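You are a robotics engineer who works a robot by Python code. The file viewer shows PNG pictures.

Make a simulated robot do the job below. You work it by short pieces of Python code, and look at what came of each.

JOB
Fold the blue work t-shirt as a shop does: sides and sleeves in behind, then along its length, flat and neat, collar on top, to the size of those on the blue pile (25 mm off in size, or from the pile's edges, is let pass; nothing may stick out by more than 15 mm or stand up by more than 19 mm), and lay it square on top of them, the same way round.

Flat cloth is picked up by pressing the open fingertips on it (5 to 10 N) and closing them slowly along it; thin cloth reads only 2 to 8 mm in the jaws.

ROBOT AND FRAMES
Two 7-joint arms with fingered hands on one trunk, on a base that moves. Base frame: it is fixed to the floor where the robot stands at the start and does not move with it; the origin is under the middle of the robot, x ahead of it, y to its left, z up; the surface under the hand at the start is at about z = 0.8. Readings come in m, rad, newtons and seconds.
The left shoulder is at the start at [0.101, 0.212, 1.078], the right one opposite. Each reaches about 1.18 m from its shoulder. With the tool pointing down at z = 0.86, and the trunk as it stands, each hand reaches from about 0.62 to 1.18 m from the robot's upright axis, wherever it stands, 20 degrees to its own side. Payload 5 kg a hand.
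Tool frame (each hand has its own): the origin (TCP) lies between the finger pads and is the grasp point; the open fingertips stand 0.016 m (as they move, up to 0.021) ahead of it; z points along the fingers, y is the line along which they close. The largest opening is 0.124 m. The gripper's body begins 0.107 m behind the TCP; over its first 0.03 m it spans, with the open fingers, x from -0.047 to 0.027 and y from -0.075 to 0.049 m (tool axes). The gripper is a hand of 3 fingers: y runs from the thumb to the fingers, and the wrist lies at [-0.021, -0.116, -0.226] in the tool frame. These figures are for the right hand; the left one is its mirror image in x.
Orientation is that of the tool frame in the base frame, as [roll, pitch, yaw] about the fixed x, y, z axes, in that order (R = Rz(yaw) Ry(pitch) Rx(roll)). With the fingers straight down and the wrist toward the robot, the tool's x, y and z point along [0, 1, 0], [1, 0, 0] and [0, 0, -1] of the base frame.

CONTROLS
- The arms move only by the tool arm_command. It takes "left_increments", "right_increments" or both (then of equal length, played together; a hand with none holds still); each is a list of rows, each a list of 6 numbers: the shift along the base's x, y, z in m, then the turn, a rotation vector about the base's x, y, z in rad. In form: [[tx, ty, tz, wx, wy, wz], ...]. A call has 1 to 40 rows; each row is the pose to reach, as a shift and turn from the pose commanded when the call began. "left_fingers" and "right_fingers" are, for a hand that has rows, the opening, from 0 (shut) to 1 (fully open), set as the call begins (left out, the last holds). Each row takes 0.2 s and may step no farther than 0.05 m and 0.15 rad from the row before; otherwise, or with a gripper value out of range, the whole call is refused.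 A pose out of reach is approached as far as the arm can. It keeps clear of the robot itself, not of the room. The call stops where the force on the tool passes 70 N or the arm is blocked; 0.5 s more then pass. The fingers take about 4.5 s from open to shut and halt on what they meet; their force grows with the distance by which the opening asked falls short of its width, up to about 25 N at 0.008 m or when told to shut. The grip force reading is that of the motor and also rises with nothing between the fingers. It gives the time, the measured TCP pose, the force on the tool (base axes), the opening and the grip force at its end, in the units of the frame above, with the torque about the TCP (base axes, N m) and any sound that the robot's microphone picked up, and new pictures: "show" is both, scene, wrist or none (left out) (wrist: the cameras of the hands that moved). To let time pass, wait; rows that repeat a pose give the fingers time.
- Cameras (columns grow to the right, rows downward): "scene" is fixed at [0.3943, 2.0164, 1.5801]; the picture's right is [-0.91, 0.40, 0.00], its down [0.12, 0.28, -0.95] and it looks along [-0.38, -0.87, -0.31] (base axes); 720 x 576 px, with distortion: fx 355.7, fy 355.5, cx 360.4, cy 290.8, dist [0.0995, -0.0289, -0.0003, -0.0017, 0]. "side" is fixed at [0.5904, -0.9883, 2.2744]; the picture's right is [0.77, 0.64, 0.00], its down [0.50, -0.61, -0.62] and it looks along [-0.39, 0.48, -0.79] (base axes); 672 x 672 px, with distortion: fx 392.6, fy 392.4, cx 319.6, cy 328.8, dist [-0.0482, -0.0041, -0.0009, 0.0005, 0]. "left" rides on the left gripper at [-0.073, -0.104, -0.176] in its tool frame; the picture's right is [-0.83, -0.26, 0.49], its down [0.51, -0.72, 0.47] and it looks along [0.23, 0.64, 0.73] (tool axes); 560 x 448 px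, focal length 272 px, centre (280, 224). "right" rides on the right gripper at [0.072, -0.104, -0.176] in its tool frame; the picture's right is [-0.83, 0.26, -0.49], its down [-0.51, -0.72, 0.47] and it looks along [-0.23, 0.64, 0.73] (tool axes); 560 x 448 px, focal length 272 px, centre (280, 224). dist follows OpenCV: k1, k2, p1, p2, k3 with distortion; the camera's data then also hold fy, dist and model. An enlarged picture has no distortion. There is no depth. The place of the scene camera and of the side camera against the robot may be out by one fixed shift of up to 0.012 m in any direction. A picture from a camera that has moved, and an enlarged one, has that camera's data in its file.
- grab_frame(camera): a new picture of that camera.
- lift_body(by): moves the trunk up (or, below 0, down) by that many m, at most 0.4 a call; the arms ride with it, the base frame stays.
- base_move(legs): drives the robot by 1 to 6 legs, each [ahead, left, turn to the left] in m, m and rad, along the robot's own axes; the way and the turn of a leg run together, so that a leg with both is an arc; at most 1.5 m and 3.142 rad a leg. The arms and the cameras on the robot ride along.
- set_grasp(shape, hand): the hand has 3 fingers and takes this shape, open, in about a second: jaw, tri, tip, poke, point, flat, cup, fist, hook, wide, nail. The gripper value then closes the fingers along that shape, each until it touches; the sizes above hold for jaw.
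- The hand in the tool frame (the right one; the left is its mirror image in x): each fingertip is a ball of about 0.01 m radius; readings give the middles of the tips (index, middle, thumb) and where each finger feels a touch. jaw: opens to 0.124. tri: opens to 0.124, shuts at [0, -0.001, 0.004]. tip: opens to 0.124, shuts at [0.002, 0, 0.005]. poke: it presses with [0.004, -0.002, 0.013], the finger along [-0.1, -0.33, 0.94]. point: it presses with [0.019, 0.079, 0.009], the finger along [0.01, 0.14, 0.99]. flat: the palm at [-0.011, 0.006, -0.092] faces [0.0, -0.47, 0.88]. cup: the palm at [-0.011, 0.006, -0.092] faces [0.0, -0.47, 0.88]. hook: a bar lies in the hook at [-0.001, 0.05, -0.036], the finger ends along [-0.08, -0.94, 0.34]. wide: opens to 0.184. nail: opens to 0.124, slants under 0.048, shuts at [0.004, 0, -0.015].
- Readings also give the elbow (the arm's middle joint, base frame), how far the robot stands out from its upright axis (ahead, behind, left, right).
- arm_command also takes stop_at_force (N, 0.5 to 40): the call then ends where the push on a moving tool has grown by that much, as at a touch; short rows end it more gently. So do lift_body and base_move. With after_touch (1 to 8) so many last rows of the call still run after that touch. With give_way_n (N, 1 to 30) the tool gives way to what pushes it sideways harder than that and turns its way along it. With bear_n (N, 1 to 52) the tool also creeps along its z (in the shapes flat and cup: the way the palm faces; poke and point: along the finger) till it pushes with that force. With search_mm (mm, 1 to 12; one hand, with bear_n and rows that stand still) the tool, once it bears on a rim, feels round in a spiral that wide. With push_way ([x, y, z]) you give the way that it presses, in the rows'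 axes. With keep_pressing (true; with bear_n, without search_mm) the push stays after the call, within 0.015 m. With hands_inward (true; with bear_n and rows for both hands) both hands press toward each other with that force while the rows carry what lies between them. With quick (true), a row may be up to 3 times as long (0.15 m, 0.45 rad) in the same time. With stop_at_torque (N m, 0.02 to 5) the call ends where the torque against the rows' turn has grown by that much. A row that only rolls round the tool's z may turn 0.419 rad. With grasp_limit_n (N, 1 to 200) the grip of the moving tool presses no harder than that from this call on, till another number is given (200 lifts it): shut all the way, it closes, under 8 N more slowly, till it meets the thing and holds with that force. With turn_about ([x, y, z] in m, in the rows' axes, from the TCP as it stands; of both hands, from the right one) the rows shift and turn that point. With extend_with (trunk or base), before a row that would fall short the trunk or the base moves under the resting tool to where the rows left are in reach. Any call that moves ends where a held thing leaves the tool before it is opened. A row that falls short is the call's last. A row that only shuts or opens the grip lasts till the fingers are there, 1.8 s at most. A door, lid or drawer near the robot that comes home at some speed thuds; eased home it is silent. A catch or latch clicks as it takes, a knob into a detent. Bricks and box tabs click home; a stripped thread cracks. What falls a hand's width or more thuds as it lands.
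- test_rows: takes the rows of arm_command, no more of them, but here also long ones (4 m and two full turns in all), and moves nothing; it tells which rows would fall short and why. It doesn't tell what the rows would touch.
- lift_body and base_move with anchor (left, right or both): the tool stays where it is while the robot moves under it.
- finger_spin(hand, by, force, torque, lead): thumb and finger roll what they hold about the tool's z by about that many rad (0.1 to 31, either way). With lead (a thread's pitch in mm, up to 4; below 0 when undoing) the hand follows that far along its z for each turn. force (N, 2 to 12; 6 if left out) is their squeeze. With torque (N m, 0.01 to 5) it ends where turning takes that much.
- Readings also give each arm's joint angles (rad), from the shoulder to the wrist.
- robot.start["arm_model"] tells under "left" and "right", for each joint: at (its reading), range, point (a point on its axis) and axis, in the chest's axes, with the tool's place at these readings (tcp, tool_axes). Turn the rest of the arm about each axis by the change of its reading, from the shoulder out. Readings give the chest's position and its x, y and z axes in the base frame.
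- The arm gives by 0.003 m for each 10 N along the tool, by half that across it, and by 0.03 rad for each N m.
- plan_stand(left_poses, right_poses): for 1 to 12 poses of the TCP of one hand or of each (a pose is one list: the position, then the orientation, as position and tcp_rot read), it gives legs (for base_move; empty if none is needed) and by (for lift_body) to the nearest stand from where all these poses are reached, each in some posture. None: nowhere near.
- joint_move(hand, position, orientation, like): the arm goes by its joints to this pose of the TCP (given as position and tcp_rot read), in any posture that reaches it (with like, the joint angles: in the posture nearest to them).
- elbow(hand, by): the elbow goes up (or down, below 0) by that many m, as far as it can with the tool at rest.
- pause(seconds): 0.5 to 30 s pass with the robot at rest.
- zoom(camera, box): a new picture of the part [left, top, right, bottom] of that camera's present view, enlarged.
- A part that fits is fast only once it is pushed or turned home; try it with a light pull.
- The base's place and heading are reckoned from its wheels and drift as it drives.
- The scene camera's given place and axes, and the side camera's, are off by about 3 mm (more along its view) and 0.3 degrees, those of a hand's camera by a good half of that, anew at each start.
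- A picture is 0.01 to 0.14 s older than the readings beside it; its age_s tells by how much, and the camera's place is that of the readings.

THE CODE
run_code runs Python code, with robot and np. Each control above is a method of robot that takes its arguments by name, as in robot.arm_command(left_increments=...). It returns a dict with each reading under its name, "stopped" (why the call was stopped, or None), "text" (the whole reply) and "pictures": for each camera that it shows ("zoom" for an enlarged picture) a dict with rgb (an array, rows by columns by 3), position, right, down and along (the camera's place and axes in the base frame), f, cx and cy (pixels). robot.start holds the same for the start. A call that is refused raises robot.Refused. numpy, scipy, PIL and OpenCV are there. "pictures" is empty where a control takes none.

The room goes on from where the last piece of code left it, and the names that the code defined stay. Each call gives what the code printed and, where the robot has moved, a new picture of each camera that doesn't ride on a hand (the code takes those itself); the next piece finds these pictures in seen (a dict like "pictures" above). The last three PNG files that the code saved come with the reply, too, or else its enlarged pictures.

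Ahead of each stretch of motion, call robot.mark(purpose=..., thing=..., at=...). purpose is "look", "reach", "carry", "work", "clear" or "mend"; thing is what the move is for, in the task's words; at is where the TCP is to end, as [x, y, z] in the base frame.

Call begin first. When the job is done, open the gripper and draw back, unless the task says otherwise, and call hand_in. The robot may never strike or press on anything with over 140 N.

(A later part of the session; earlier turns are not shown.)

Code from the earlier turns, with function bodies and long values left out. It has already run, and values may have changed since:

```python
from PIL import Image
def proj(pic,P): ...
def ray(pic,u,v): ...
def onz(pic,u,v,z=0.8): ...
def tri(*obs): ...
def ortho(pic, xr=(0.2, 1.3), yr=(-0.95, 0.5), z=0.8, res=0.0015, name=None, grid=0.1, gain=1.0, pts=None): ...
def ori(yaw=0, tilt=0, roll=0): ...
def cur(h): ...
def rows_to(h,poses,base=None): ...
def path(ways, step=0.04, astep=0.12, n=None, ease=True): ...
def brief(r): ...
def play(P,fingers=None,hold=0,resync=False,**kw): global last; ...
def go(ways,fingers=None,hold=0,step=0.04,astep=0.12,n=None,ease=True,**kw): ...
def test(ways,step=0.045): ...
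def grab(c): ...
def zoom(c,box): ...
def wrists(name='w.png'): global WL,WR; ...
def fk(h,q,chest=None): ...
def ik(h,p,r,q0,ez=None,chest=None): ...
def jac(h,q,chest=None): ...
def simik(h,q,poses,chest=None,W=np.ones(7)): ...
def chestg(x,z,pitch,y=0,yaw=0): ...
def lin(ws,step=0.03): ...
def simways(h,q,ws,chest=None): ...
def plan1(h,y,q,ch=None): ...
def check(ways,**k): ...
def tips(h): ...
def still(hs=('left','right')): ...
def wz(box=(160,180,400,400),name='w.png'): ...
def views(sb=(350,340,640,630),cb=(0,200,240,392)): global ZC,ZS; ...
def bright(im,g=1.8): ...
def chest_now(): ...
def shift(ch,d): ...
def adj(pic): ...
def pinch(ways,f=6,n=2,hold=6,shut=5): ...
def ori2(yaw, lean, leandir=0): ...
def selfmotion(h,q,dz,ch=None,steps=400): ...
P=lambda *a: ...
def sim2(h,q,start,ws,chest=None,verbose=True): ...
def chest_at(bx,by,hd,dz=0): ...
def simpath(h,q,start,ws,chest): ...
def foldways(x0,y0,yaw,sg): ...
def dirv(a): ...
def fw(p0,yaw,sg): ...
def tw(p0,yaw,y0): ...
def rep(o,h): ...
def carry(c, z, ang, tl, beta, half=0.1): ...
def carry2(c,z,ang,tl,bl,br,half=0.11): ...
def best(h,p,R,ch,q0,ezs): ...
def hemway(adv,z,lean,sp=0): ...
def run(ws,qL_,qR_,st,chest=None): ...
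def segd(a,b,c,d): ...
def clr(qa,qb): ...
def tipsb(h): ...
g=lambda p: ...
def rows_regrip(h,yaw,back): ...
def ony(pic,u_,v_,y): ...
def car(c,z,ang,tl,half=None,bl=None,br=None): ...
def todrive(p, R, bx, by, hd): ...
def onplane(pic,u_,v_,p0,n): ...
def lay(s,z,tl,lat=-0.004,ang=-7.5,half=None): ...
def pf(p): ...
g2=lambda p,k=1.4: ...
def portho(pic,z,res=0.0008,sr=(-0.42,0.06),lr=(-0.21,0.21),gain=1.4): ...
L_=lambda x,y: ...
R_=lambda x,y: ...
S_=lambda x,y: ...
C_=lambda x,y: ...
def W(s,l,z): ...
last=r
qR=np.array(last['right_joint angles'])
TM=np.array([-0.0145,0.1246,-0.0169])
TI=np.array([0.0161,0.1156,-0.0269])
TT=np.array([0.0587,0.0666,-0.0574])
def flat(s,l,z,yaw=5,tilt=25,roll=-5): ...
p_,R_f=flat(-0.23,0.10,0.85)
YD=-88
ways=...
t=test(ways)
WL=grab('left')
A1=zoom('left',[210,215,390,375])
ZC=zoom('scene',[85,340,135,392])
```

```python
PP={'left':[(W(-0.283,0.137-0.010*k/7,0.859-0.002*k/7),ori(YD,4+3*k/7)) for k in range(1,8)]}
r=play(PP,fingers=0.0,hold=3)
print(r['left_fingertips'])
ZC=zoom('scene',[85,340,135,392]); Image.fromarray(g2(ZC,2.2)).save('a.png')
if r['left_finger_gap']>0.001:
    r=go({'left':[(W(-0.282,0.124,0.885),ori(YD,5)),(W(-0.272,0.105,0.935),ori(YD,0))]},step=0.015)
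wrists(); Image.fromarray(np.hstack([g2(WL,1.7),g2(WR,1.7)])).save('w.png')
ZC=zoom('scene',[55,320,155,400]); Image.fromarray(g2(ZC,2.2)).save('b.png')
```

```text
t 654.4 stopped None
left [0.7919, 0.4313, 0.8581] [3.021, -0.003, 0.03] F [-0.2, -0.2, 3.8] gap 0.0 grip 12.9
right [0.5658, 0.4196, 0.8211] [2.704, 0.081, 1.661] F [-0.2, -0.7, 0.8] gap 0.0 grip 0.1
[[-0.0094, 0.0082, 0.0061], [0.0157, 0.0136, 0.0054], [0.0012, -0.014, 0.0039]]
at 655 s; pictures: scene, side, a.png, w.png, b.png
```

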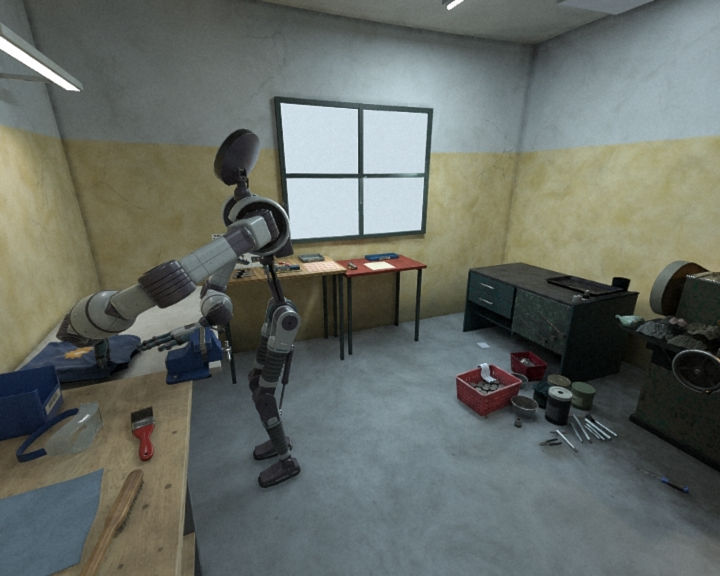

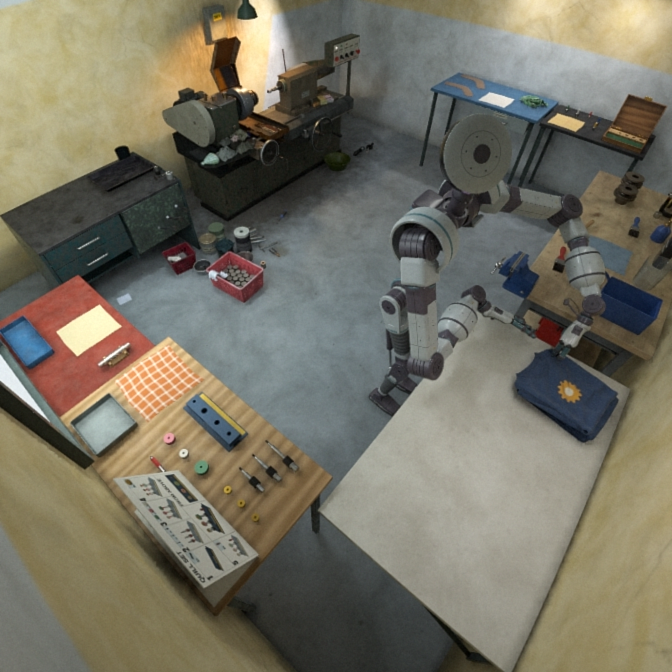

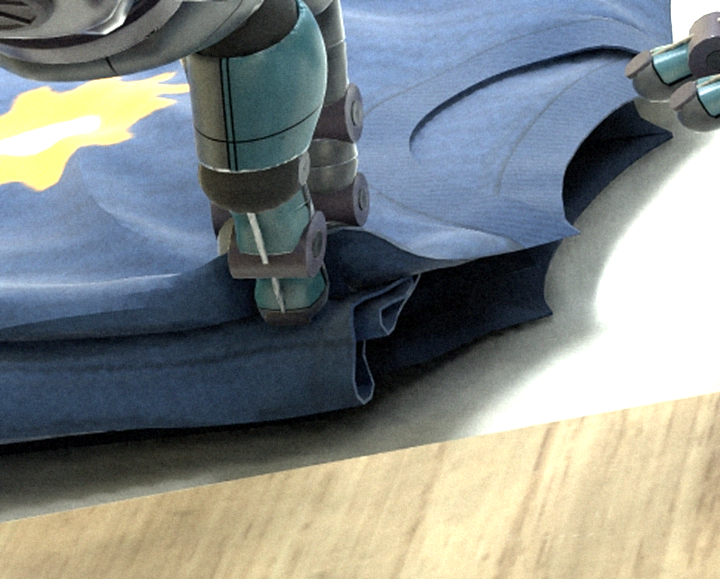

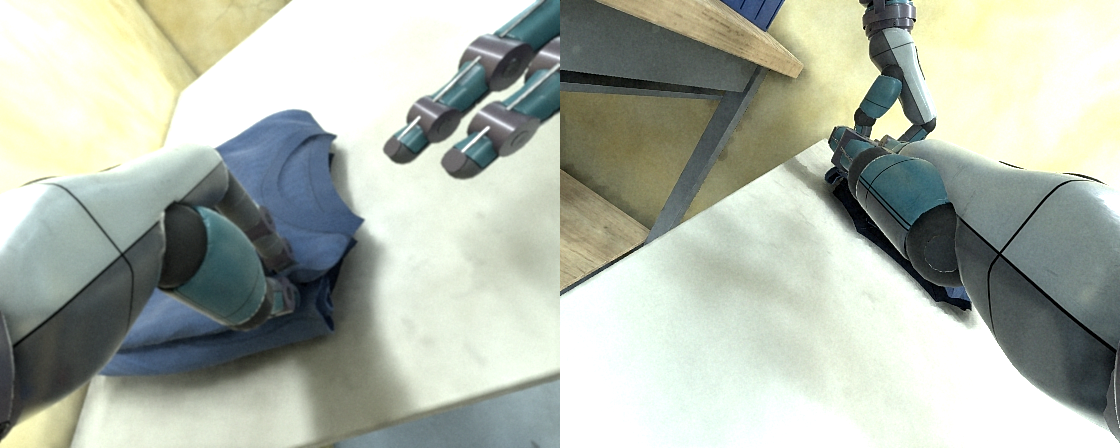

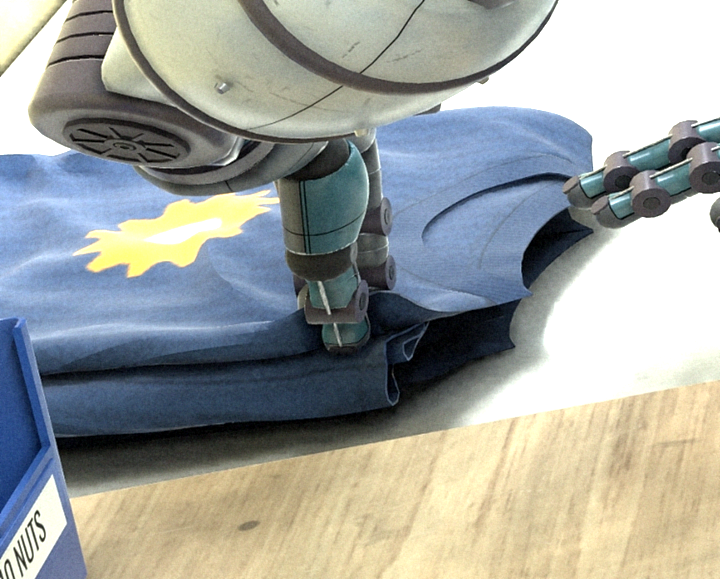

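```python
r=go({'left':[(W(-0.282,0.124,0.885),ori(YD,5)),(W(-0.272,0.107,0.935),ori(YD,0))]},step=0.015)
print(r['left_fingertips'])
wrists(); Image.fromarray(np.hstack([g2(WL,1.7),g2(WR,1.7)])).save('w.png')
ZC=zoom('scene',[55,320,155,400]); Image.fromarray(g2(ZC,2.2)).save('b.png')
ZS=zoom('side',[505,325,630,450]); Image.fromarray(g2(ZS,1.5)).save('a.png')
```

```text
t 657.4 stopped None
left [0.8002, 0.4106, 0.935] [-3.138, -0.004, 0.033] F [-0.3, 0.6, -0.3] gap 0.0 grip 15.1
right [0.5662, 0.4197, 0.8213] [2.704, 0.082, 1.66] F [0.0, -0.4, 0.5] gap 0.0 grip 0.2
[[-0.0095, 0.007, 0.0058], [0.0151, 0.0104, 0.0038], [0.0007, -0.0122, 0.004]]
at 658 s; pictures: scene, side, w.png, b.png, a.png
```

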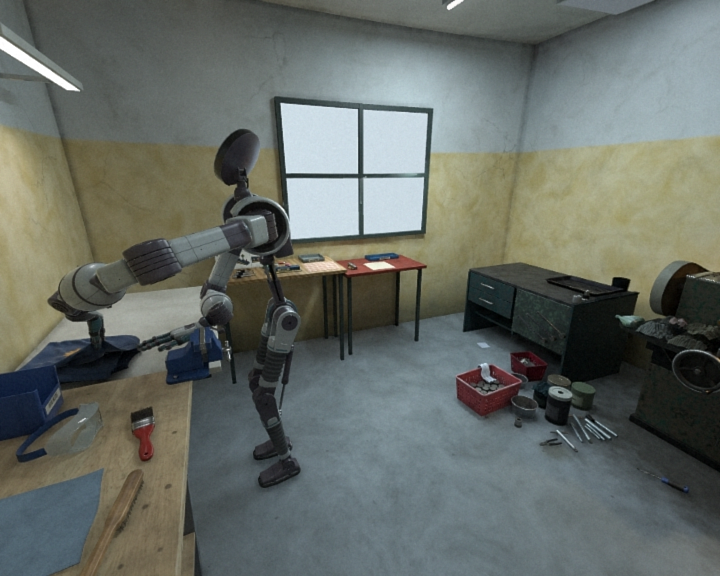

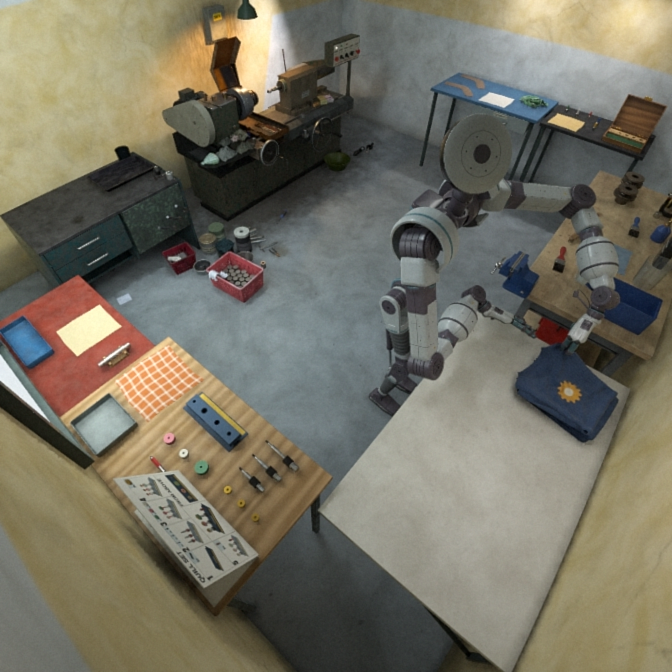

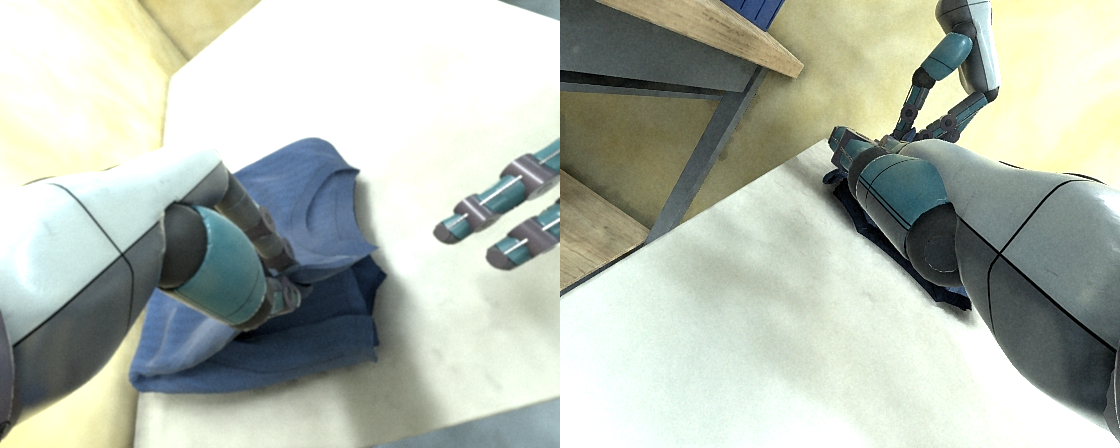

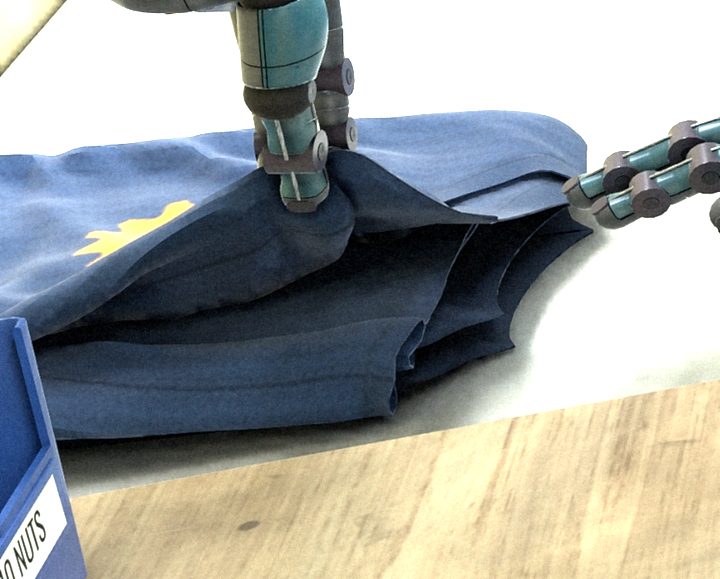

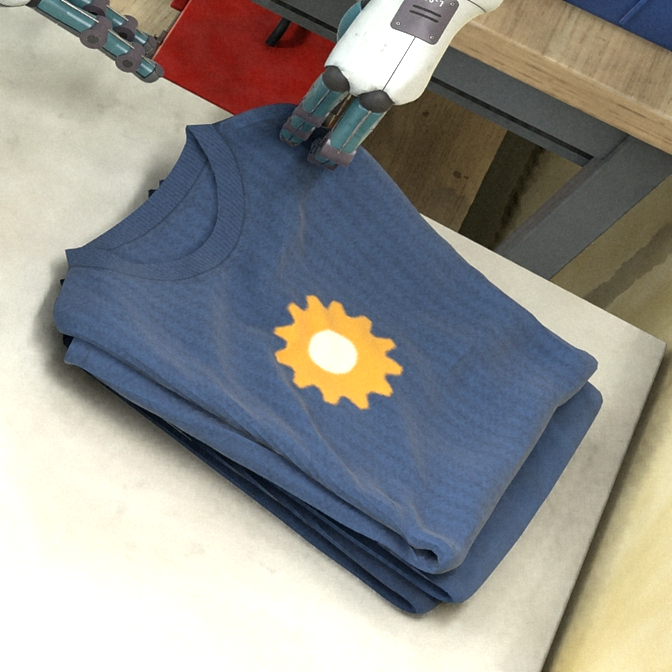

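```python
A1=zoom('left',[230,230,410,400]); A2=zoom('left',[110,290,290,410])
Image.fromarray(np.hstack([g2(A2,2.4),g2(A1,2.8)])).save('w.png')
ZC=zoom('scene',[75,340,135,388]); Image.fromarray(g2(ZC,3.2)).save('b.png')
Image.fromarray(portho(WL,0.845,res=0.0005,sr=(-0.4,0.02),lr=(-0.02,0.22),gain=2.5)).save('o1.png')
```

```text
at 658 s; pictures: w.png, b.png, o1.png
```

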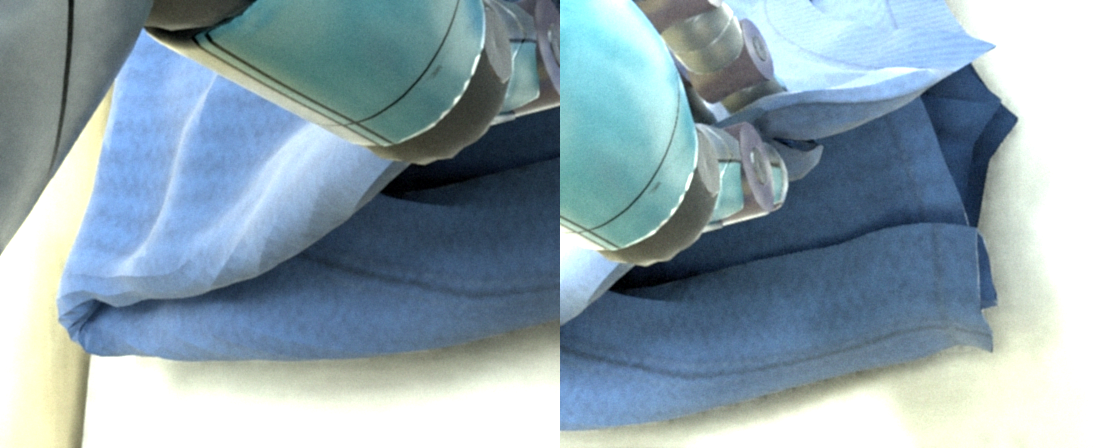

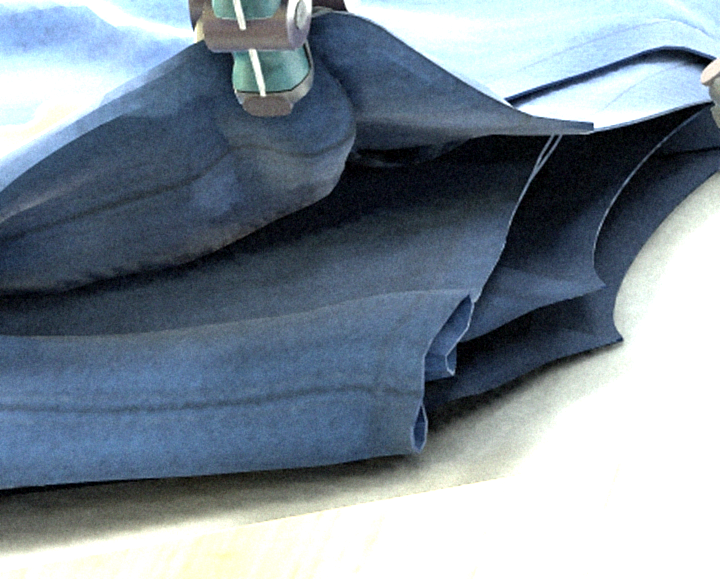

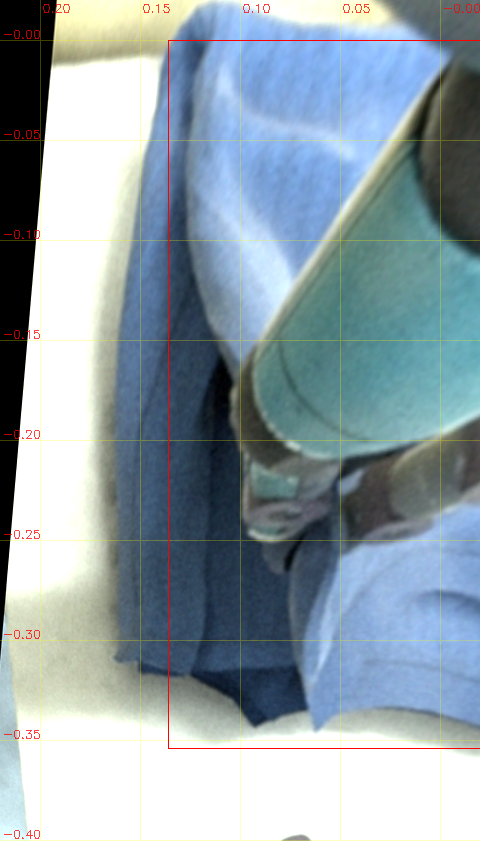

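```python
TM=np.array(last['right_fingertips'][1]); TI=np.array(last['right_fingertips'][0]); TT=np.array(last['right_fingertips'][2])
S=grab('side'); C=grab('scene'); Zv=zoom('side',[490,240,560,310]); Zw=zoom('scene',[160,320,240,390])
def parts(pose):
    for nm,t_ in dict(mid=TM,idx=TI,thumb=TT,knuckle=[0,0.04,-0.097],heel=[0,-0.065,-0.125],cam=[0.072,-0.104,-0.176],wrist=[-0.021,-0.116,-0.226]).items():
        q_=pose[0]+pose[1].apply(t_); print('  ',nm,q_.round(3),pf(q_))
parts(flat(-0.255,0.18,0.826,6,19,-3))
print('vise base corner',tri((adj(S),526,297),(adj(C),169,372)),'bench edge',[onz(adj(S),600,338,z).round(3) for z in (0.85,0.88,0.91)])
Image.fromarray(Zv['rgb']).save('a.png'); Image.fromarray(Zw['rgb']).save('b.png')
```

```text
mid [0.827 0.481 0.826] [-0.255  0.18   0.826]
   idx [0.81  0.51  0.828] [-0.276  0.207  0.828]
   thumb [0.75  0.54  0.836] [-0.339  0.228  0.836]
   knuckle [0.715 0.486 0.866] [-0.366  0.17   0.866]
   heel [0.607 0.474 0.858] [-0.472  0.145  0.858]
   cam [0.546 0.542 0.89 ] [-0.541  0.204  0.89 ]
   wrist [0.528 0.449 0.938] [-0.547  0.109  0.938]
vise base corner (array([0.5548, 0.6585, 0.8799]), array([0.0038, 0.0038])) bench edge [array([0.922, 0.667, 0.85 ]), array([0.915, 0.632, 0.88 ]), array([0.909, 0.597, 0.91 ])]
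at 658 s; pictures: a.png, b.png
```

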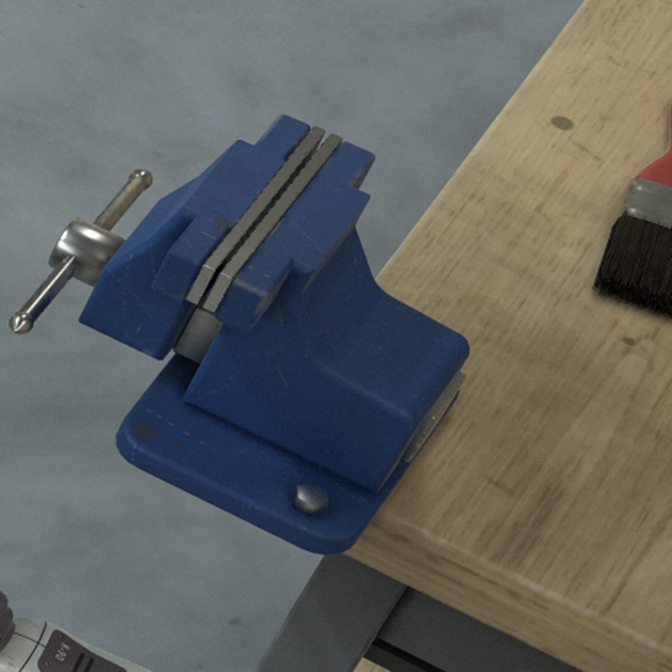

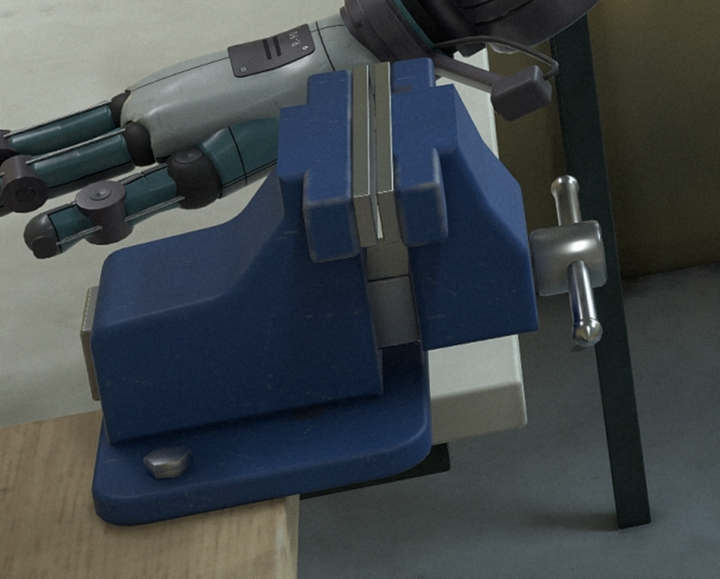

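```python
robot.mark(purpose='mend',thing='blue work t-shirt',at=list(flat(-0.25,0.03,0.853)[0].round(3)))
ways={'right':[flat(-0.335,0.175,0.868,6,21,-4),flat(-0.28,0.186,0.838,6,19,-3),flat(-0.25,0.178,0.826,6,19,-3)],'left':[(W(-0.27,0.102,0.942),ori(YD,0)),(W(-0.267,0.096,0.95),ori(YD,0)),(W(-0.265,0.093,0.953),ori(YD,0))]}
t=test(ways); check(ways)
if 'every row' in t['text']:
    r=go(ways,step=0.025)
    print([pf(x) for x in tipsb('right')])
    WL=grab('left'); A1=zoom('left',[180,220,440,428]); Image.fromarray(g2(A1,2.0)).save('w.png')
    ZC=zoom('scene',[65,325,155,397]); Image.fromarray(g2(ZC,2.4)).save('b.png')
```

```text
every row is in reach
left fingertips at the last pose, as now bent (base frame): [[0.796, 0.388, 0.947], [0.821, 0.386, 0.949], [0.806, 0.408, 0.949]]
right fingertips at the last pose, as now bent (base frame): [[0.814, 0.507, 0.828], [0.831, 0.477, 0.826], [0.755, 0.536, 0.836]]
right elbow end [0.44 0.01 0.97] minz 0.95 y -0.04 0.02 q [ 0.73  0.22 -1.42  1.69 -0.38 -1.37  1.37] err 0.0
left elbow end [0.54 0.82 1.33] minz 1.33 y 0.82 0.83 q [ 1.68  0.78 -1.89  1.67  2.03 -0.74 -0.94] err 0.0
t 660.3 stopped None
left [0.8053, 0.3961, 0.9528] [-3.138, -0.004, 0.033] F [-0.1, 0.5, -0.4] gap 0.0 grip 14.5
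right [0.7143, 0.4767, 0.7608] [2.808, 0.049, 1.676] F [0.0, -0.4, 0.8] gap 0.0 grip 0.0
[array([-0.271,  0.204,  0.828]), array([-0.25 ,  0.177,  0.826]), array([-0.334,  0.226,  0.836])]
at 663 s; pictures: scene, side, w.png, b.png
```

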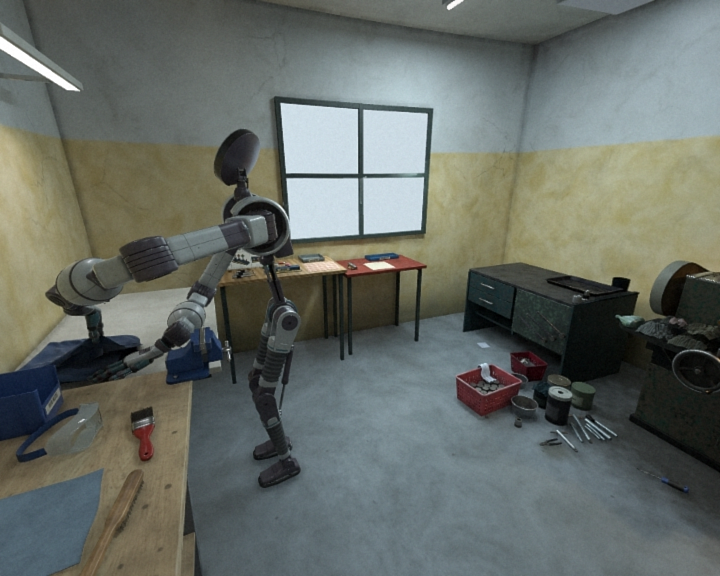

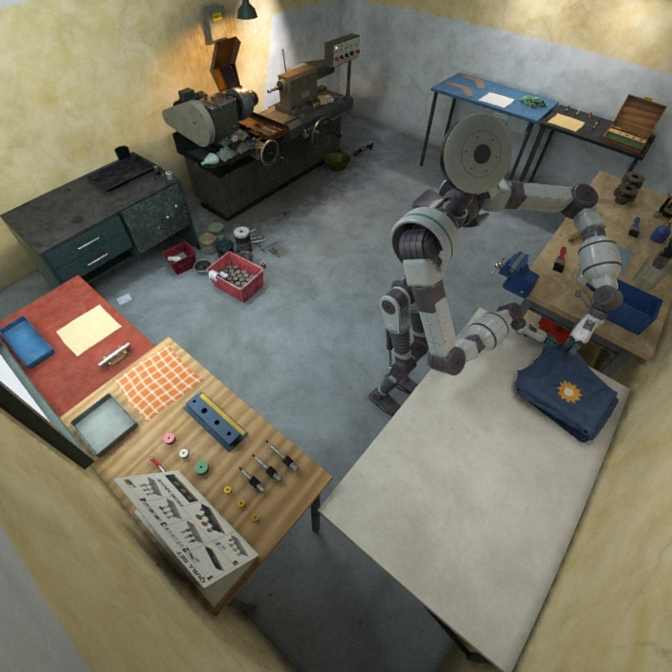

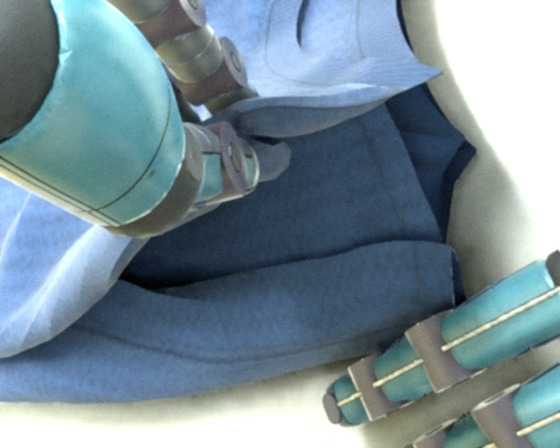

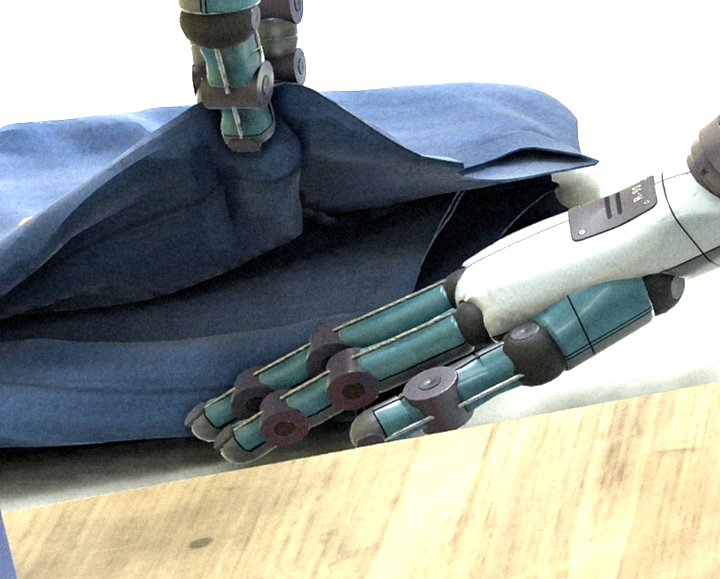

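```python
ways={'right':[flat(-0.25,0.160,0.824,6,19,-3),flat(-0.25,0.152,0.834,6,20,-3),flat(-0.25,0.145,0.845,6,22,-4),flat(-0.25,0.130,0.851,6,24,-5),flat(-0.25,0.085,0.853,6,25,-5)]}
r=go(ways,step=0.009,stop_at_force=6)
print([pf(x) for x in tipsb('right')],r.get('right_touch'))
WL=grab('left'); A1=zoom('left',[130,220,420,428]); Image.fromarray(g2(A1,2.0)).save('w.png')
ZC=zoom('scene',[65,325,155,397]); Image.fromarray(g2(ZC,2.4)).save('b.png')
```

```text
t 670.2 stopped None
left [0.8054, 0.3963, 0.9527] [-3.138, -0.004, 0.033] F [-0.2, 0.5, -0.2] gap 0.0 grip 14.9
right [0.7096, 0.3829, 0.7764] [2.707, 0.08, 1.678] F [0.0, 0.0, 1.7] gap 0.0 grip 0.1
[array([-0.271,  0.112,  0.853]), array([-0.251,  0.084,  0.854]), array([-0.335,  0.133,  0.854])] None
at 670 s; pictures: scene, side, w.png, b.png
```

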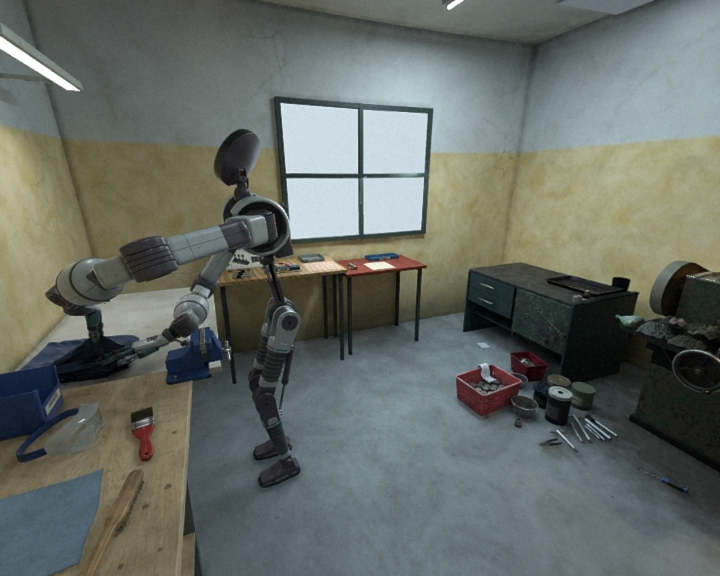

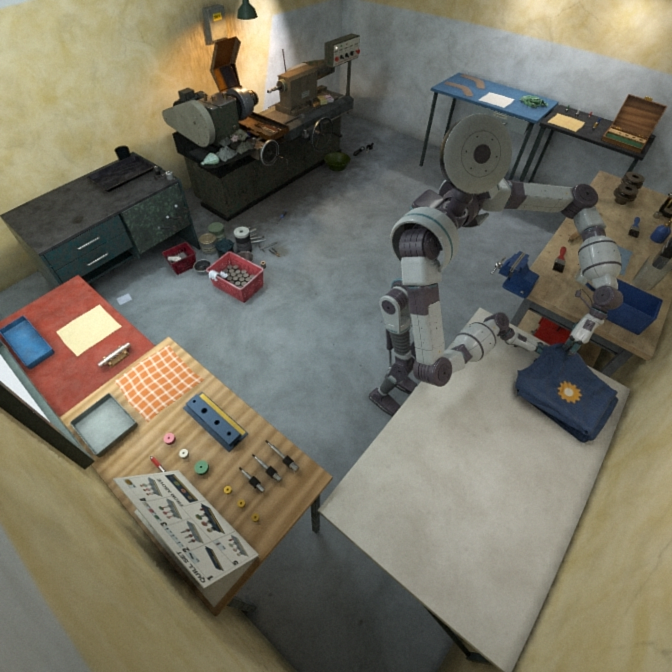

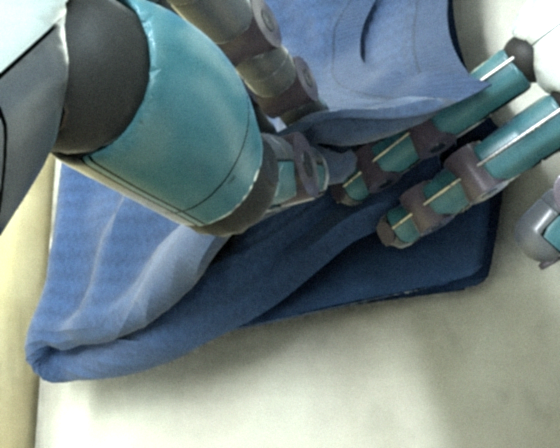

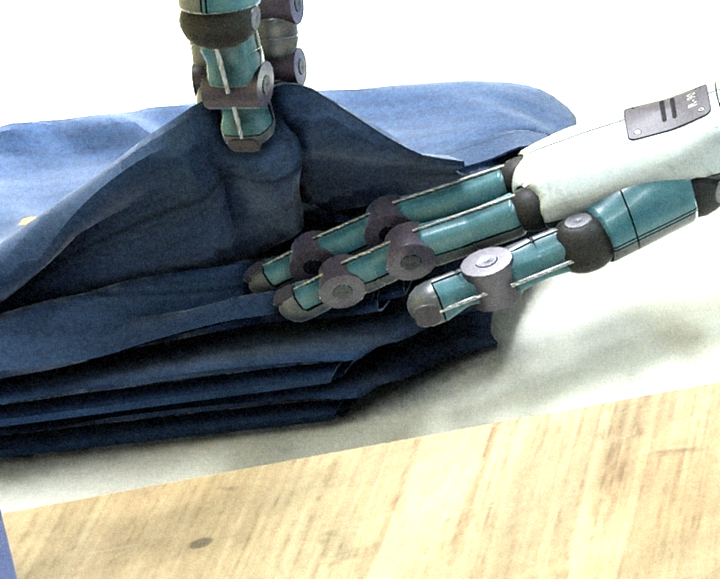

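```python
Image.fromarray(portho(WL,0.842,res=0.0005,sr=(-0.4,0.02),lr=(-0.02,0.22),gain=2.5)).save('o1.png')
ZS=zoom('side',[505,325,630,450]); Image.fromarray(g2(ZS,1.5)).save('a.png')
ZC=zoom('scene',[75,345,135,388]); Image.fromarray(g2(ZC,3.4)).save('b.png')
```

```text
at 670 s; pictures: o1.png, a.png, b.png
```

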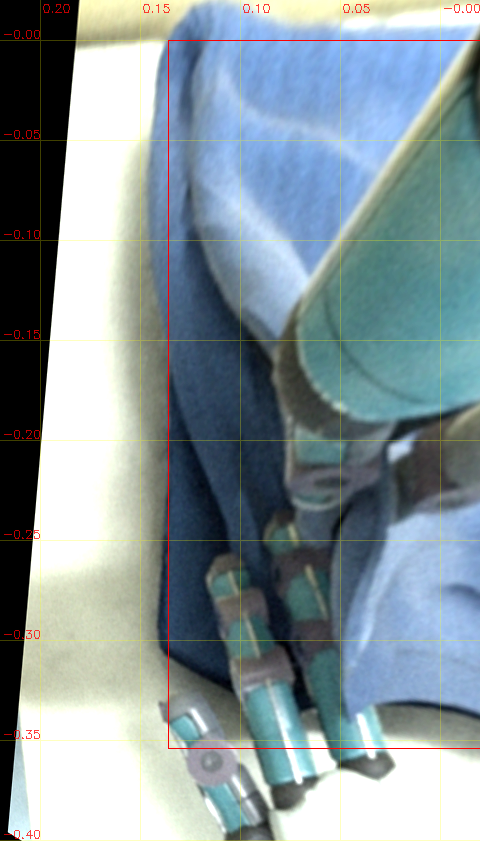

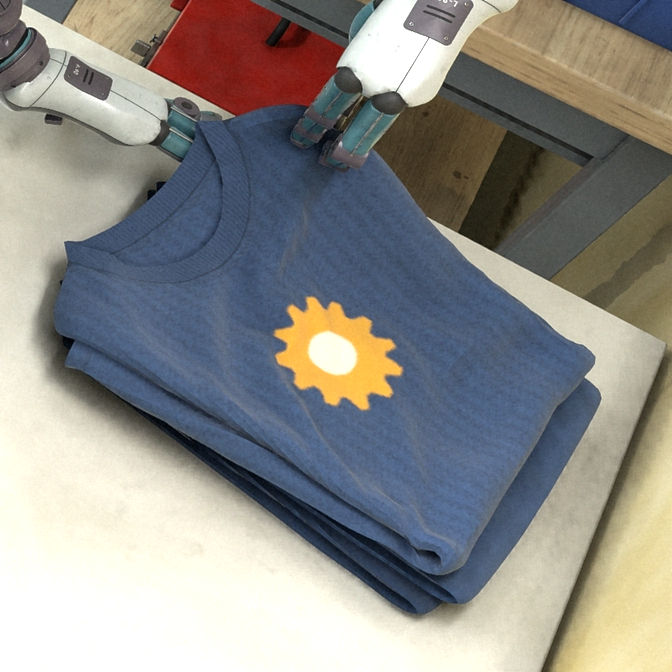

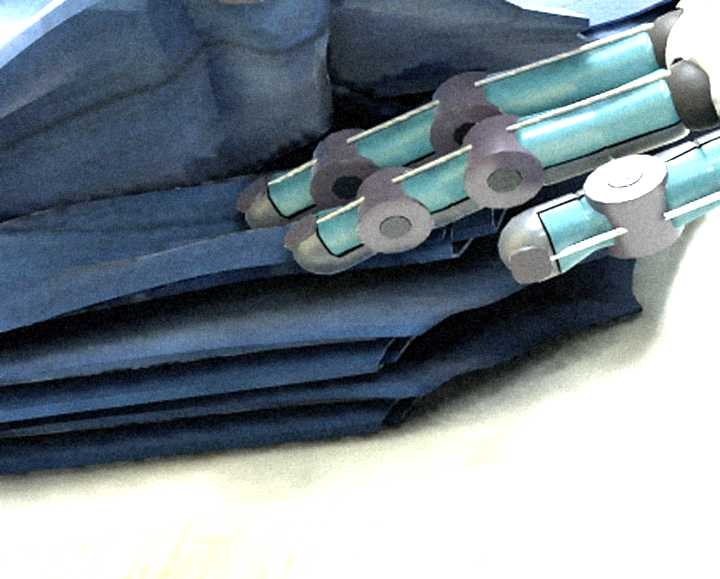

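```python
ways={'right':[flat(-0.251,0.086,0.866,6,25,-5),flat(-0.29,0.09,0.874,6,25,-5),flat(-0.35,0.09,0.876,6,25,-5),flat(-0.405,0.075,0.885,6,25,-5)]}
r=go(ways,step=0.022)
WL=grab('left'); A1=zoom('left',[130,220,420,428]); Image.fromarray(g2(A1,2.2)).save('w.png')
ZC=zoom('scene',[70,335,145,390]); Image.fromarray(g2(ZC,3.2)).save('b.png')
Image.fromarray(portho(WL,0.845,res=0.0005,sr=(-0.4,0.02),lr=(-0.02,0.22),gain=2.5)).save('o1.png')
```

```text
t 673.0 stopped None
left [0.8055, 0.3962, 0.953] [-3.138, -0.004, 0.033] F [-0.3, 0.6, -0.1] gap 0.0 grip 15.1
right [0.555, 0.393, 0.808] [2.7, 0.084, 1.678] F [0.0, -0.7, 0.6] gap 0.0 grip 0.1
at 673 s; pictures: scene, side, w.png, b.png, o1.png
```

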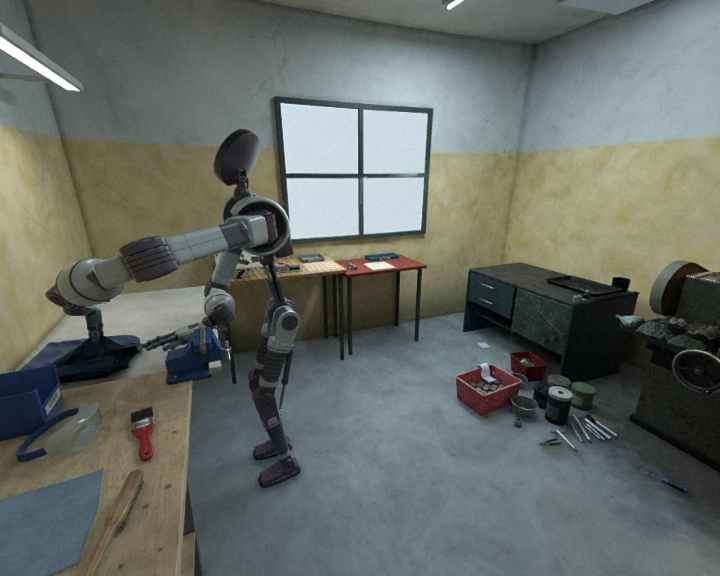

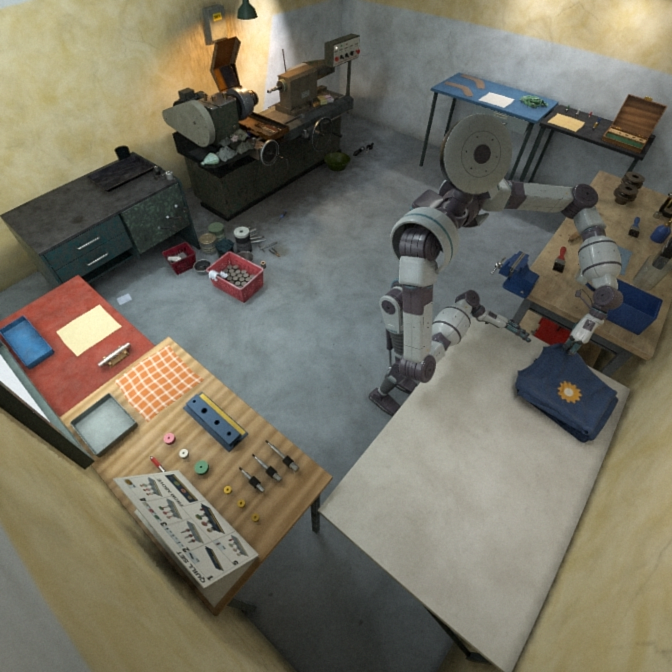

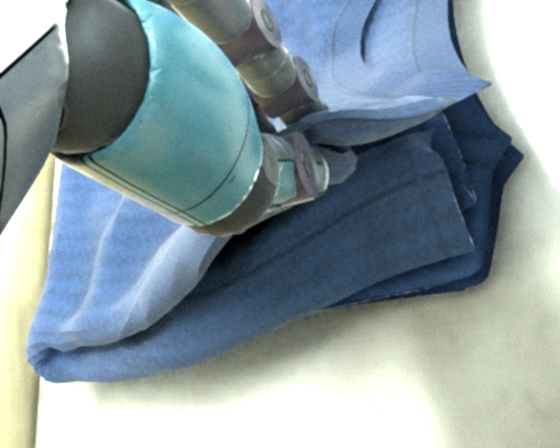

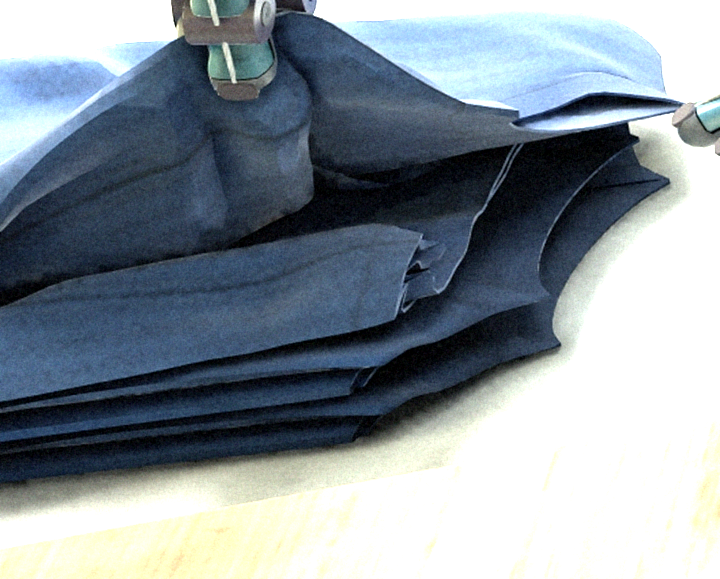

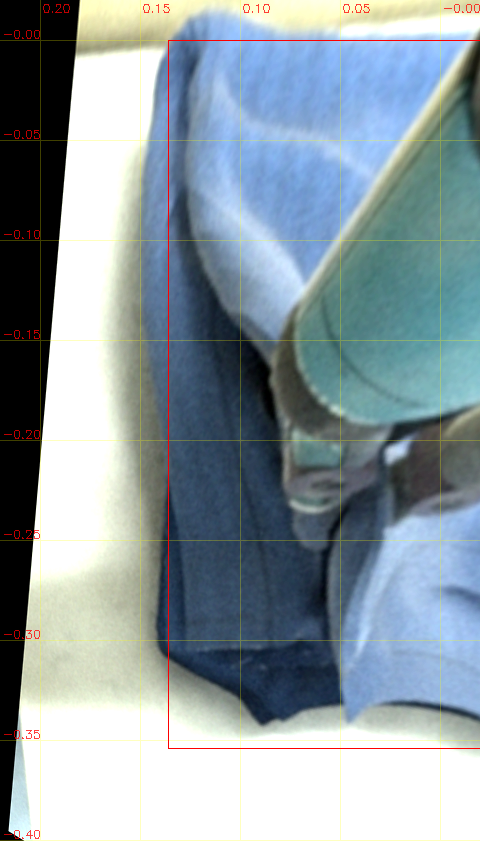

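```python
for nm,a,b in [('inner ridge',(432,132),(418,237)),('outer corner',(473,252),(397,320)),('body corner',(472,205),(445,292)),('pile L tip',(510,140),(547,300)),('pile L shoulder',(487,280),(376,367))]:
    p_,e_=tri((A1,*a),(adj(ZC),*b)); print(nm,pf(p_),e_)
A2=zoom('left',[320,270,400,365]); Image.fromarray(g2(A2,3.0)).save('w.png')
ZC2=zoom('scene',[105,352,130,376]); Image.fromarray(g2(ZC2,3.6)).save('b.png')
```

```text
inner ridge [-0.301  0.065  0.849] [0.0023 0.0023]
outer corner [-0.306  0.127  0.842] [0.0021 0.0021]
body corner [-0.314  0.104  0.841] [0.0038 0.0038]
pile L tip [-0.339  0.069  0.815] [0.0009 0.0009]
pile L shoulder [-0.303  0.139  0.83 ] [0.0009 0.0009]
at 673 s; pictures: w.png, b.png
```

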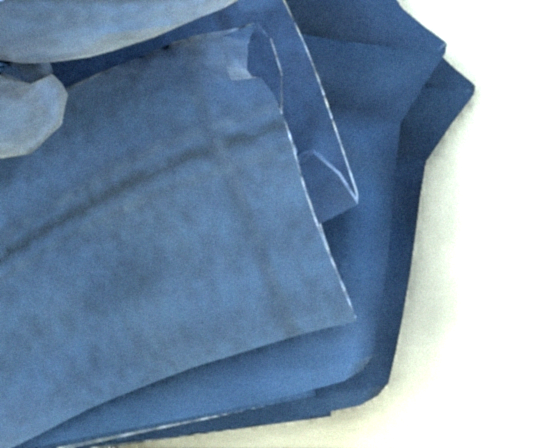

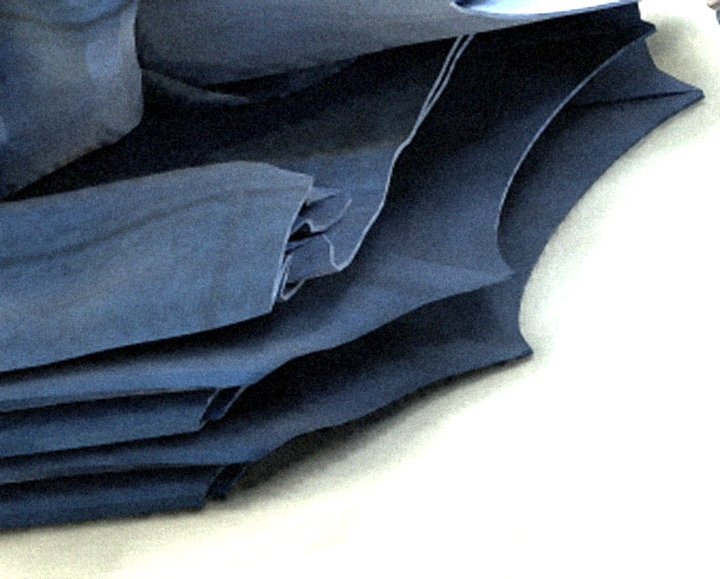

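```python
def flati(s,l,z,yaw=20,tilt=22,roll=-6):
    R=ori(yaw,tilt,roll); return (W(s,l,z)-R.apply(TI),R)
parts(flati(-0.26,-0.18,0.832))
robot.mark(purpose='mend',thing='blue work t-shirt',at=list(W(-0.283,0.122,0.866).round(3)))
ways={'left':[(W(-0.274,0.099,0.915),ori(YD,2)),(W(-0.280,0.109,0.886),ori(YD,3)),(W(-0.283,0.122,0.868),ori(YD,4))],
      'right':[flat(-0.42,0.0,0.888,10,24,-5),flati(-0.42,-0.10,0.885,16,23),flati(-0.39,-0.18,0.87)]}
t=test(ways); print(check(ways))
if 'every row' in t['text']:
    r=go(ways,step=0.022)
    WL=grab('left'); A1=zoom('left',[90,220,400,428]); Image.fromarray(g2(A1,2.0)).save('w.png')
    ZC=zoom('scene',[55,325,155,397]); Image.fromarray(g2(ZC,2.4)).save('b.png')
    Image.fromarray(portho(WL,0.85,res=0.0005,sr=(-0.4,0.02),lr=(-0.02,0.22),gain=2.5)).save('o1.png')
```

```text
mid [0.799 0.1   0.833] [-0.233 -0.201  0.833]
   idx [0.775 0.124 0.832] [-0.26  -0.18   0.832]
   thumb [0.709 0.139 0.835] [-0.327 -0.174  0.835]
   knuckle [0.687 0.079 0.866] [-0.341 -0.237  0.866]
   heel [0.586 0.041 0.852] [-0.436 -0.288  0.852]
   cam [0.508 0.092 0.877] [-0.52  -0.247  0.877]
   wrist [ 0.51  -0.001  0.929] [-0.506 -0.339  0.929]
every row is in reach
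left fingertips at the last pose, as now bent (base frame): [[0.782, 0.419, 0.862], [0.807, 0.417, 0.865], [0.792, 0.438, 0.863]]
right fingertips at the last pose, as now bent (base frame): [[0.646, 0.141, 0.87], [0.669, 0.117, 0.872], [0.581, 0.155, 0.874]]
left elbow end [0.52 0.83 1.28] minz 1.28 y 0.82 0.83 q [ 1.5   0.82 -1.84  1.61  2.1  -0.68 -1.16] err 0.0
right elbow end [ 0.28 -0.35  1.19] minz 0.96 y -0.35 -0.09 q [ 0.67  1.21 -1.61  2.27 -0.7  -0.92  1.64] err 0.0
True
t 677.6 stopped None
left [0.7912, 0.4271, 0.8682] [3.079, -0.004, 0.034] F [-0.4, 0.0, 0.3] gap 0.0 grip 14.2
right [0.5607, 0.0851, 0.7996] [2.754, 0.099, 1.916] F [-0.5, -0.4, 1.1] gap 0.0 grip 0.0
at 678 s; pictures: scene, side, w.png, b.png, o1.png
```

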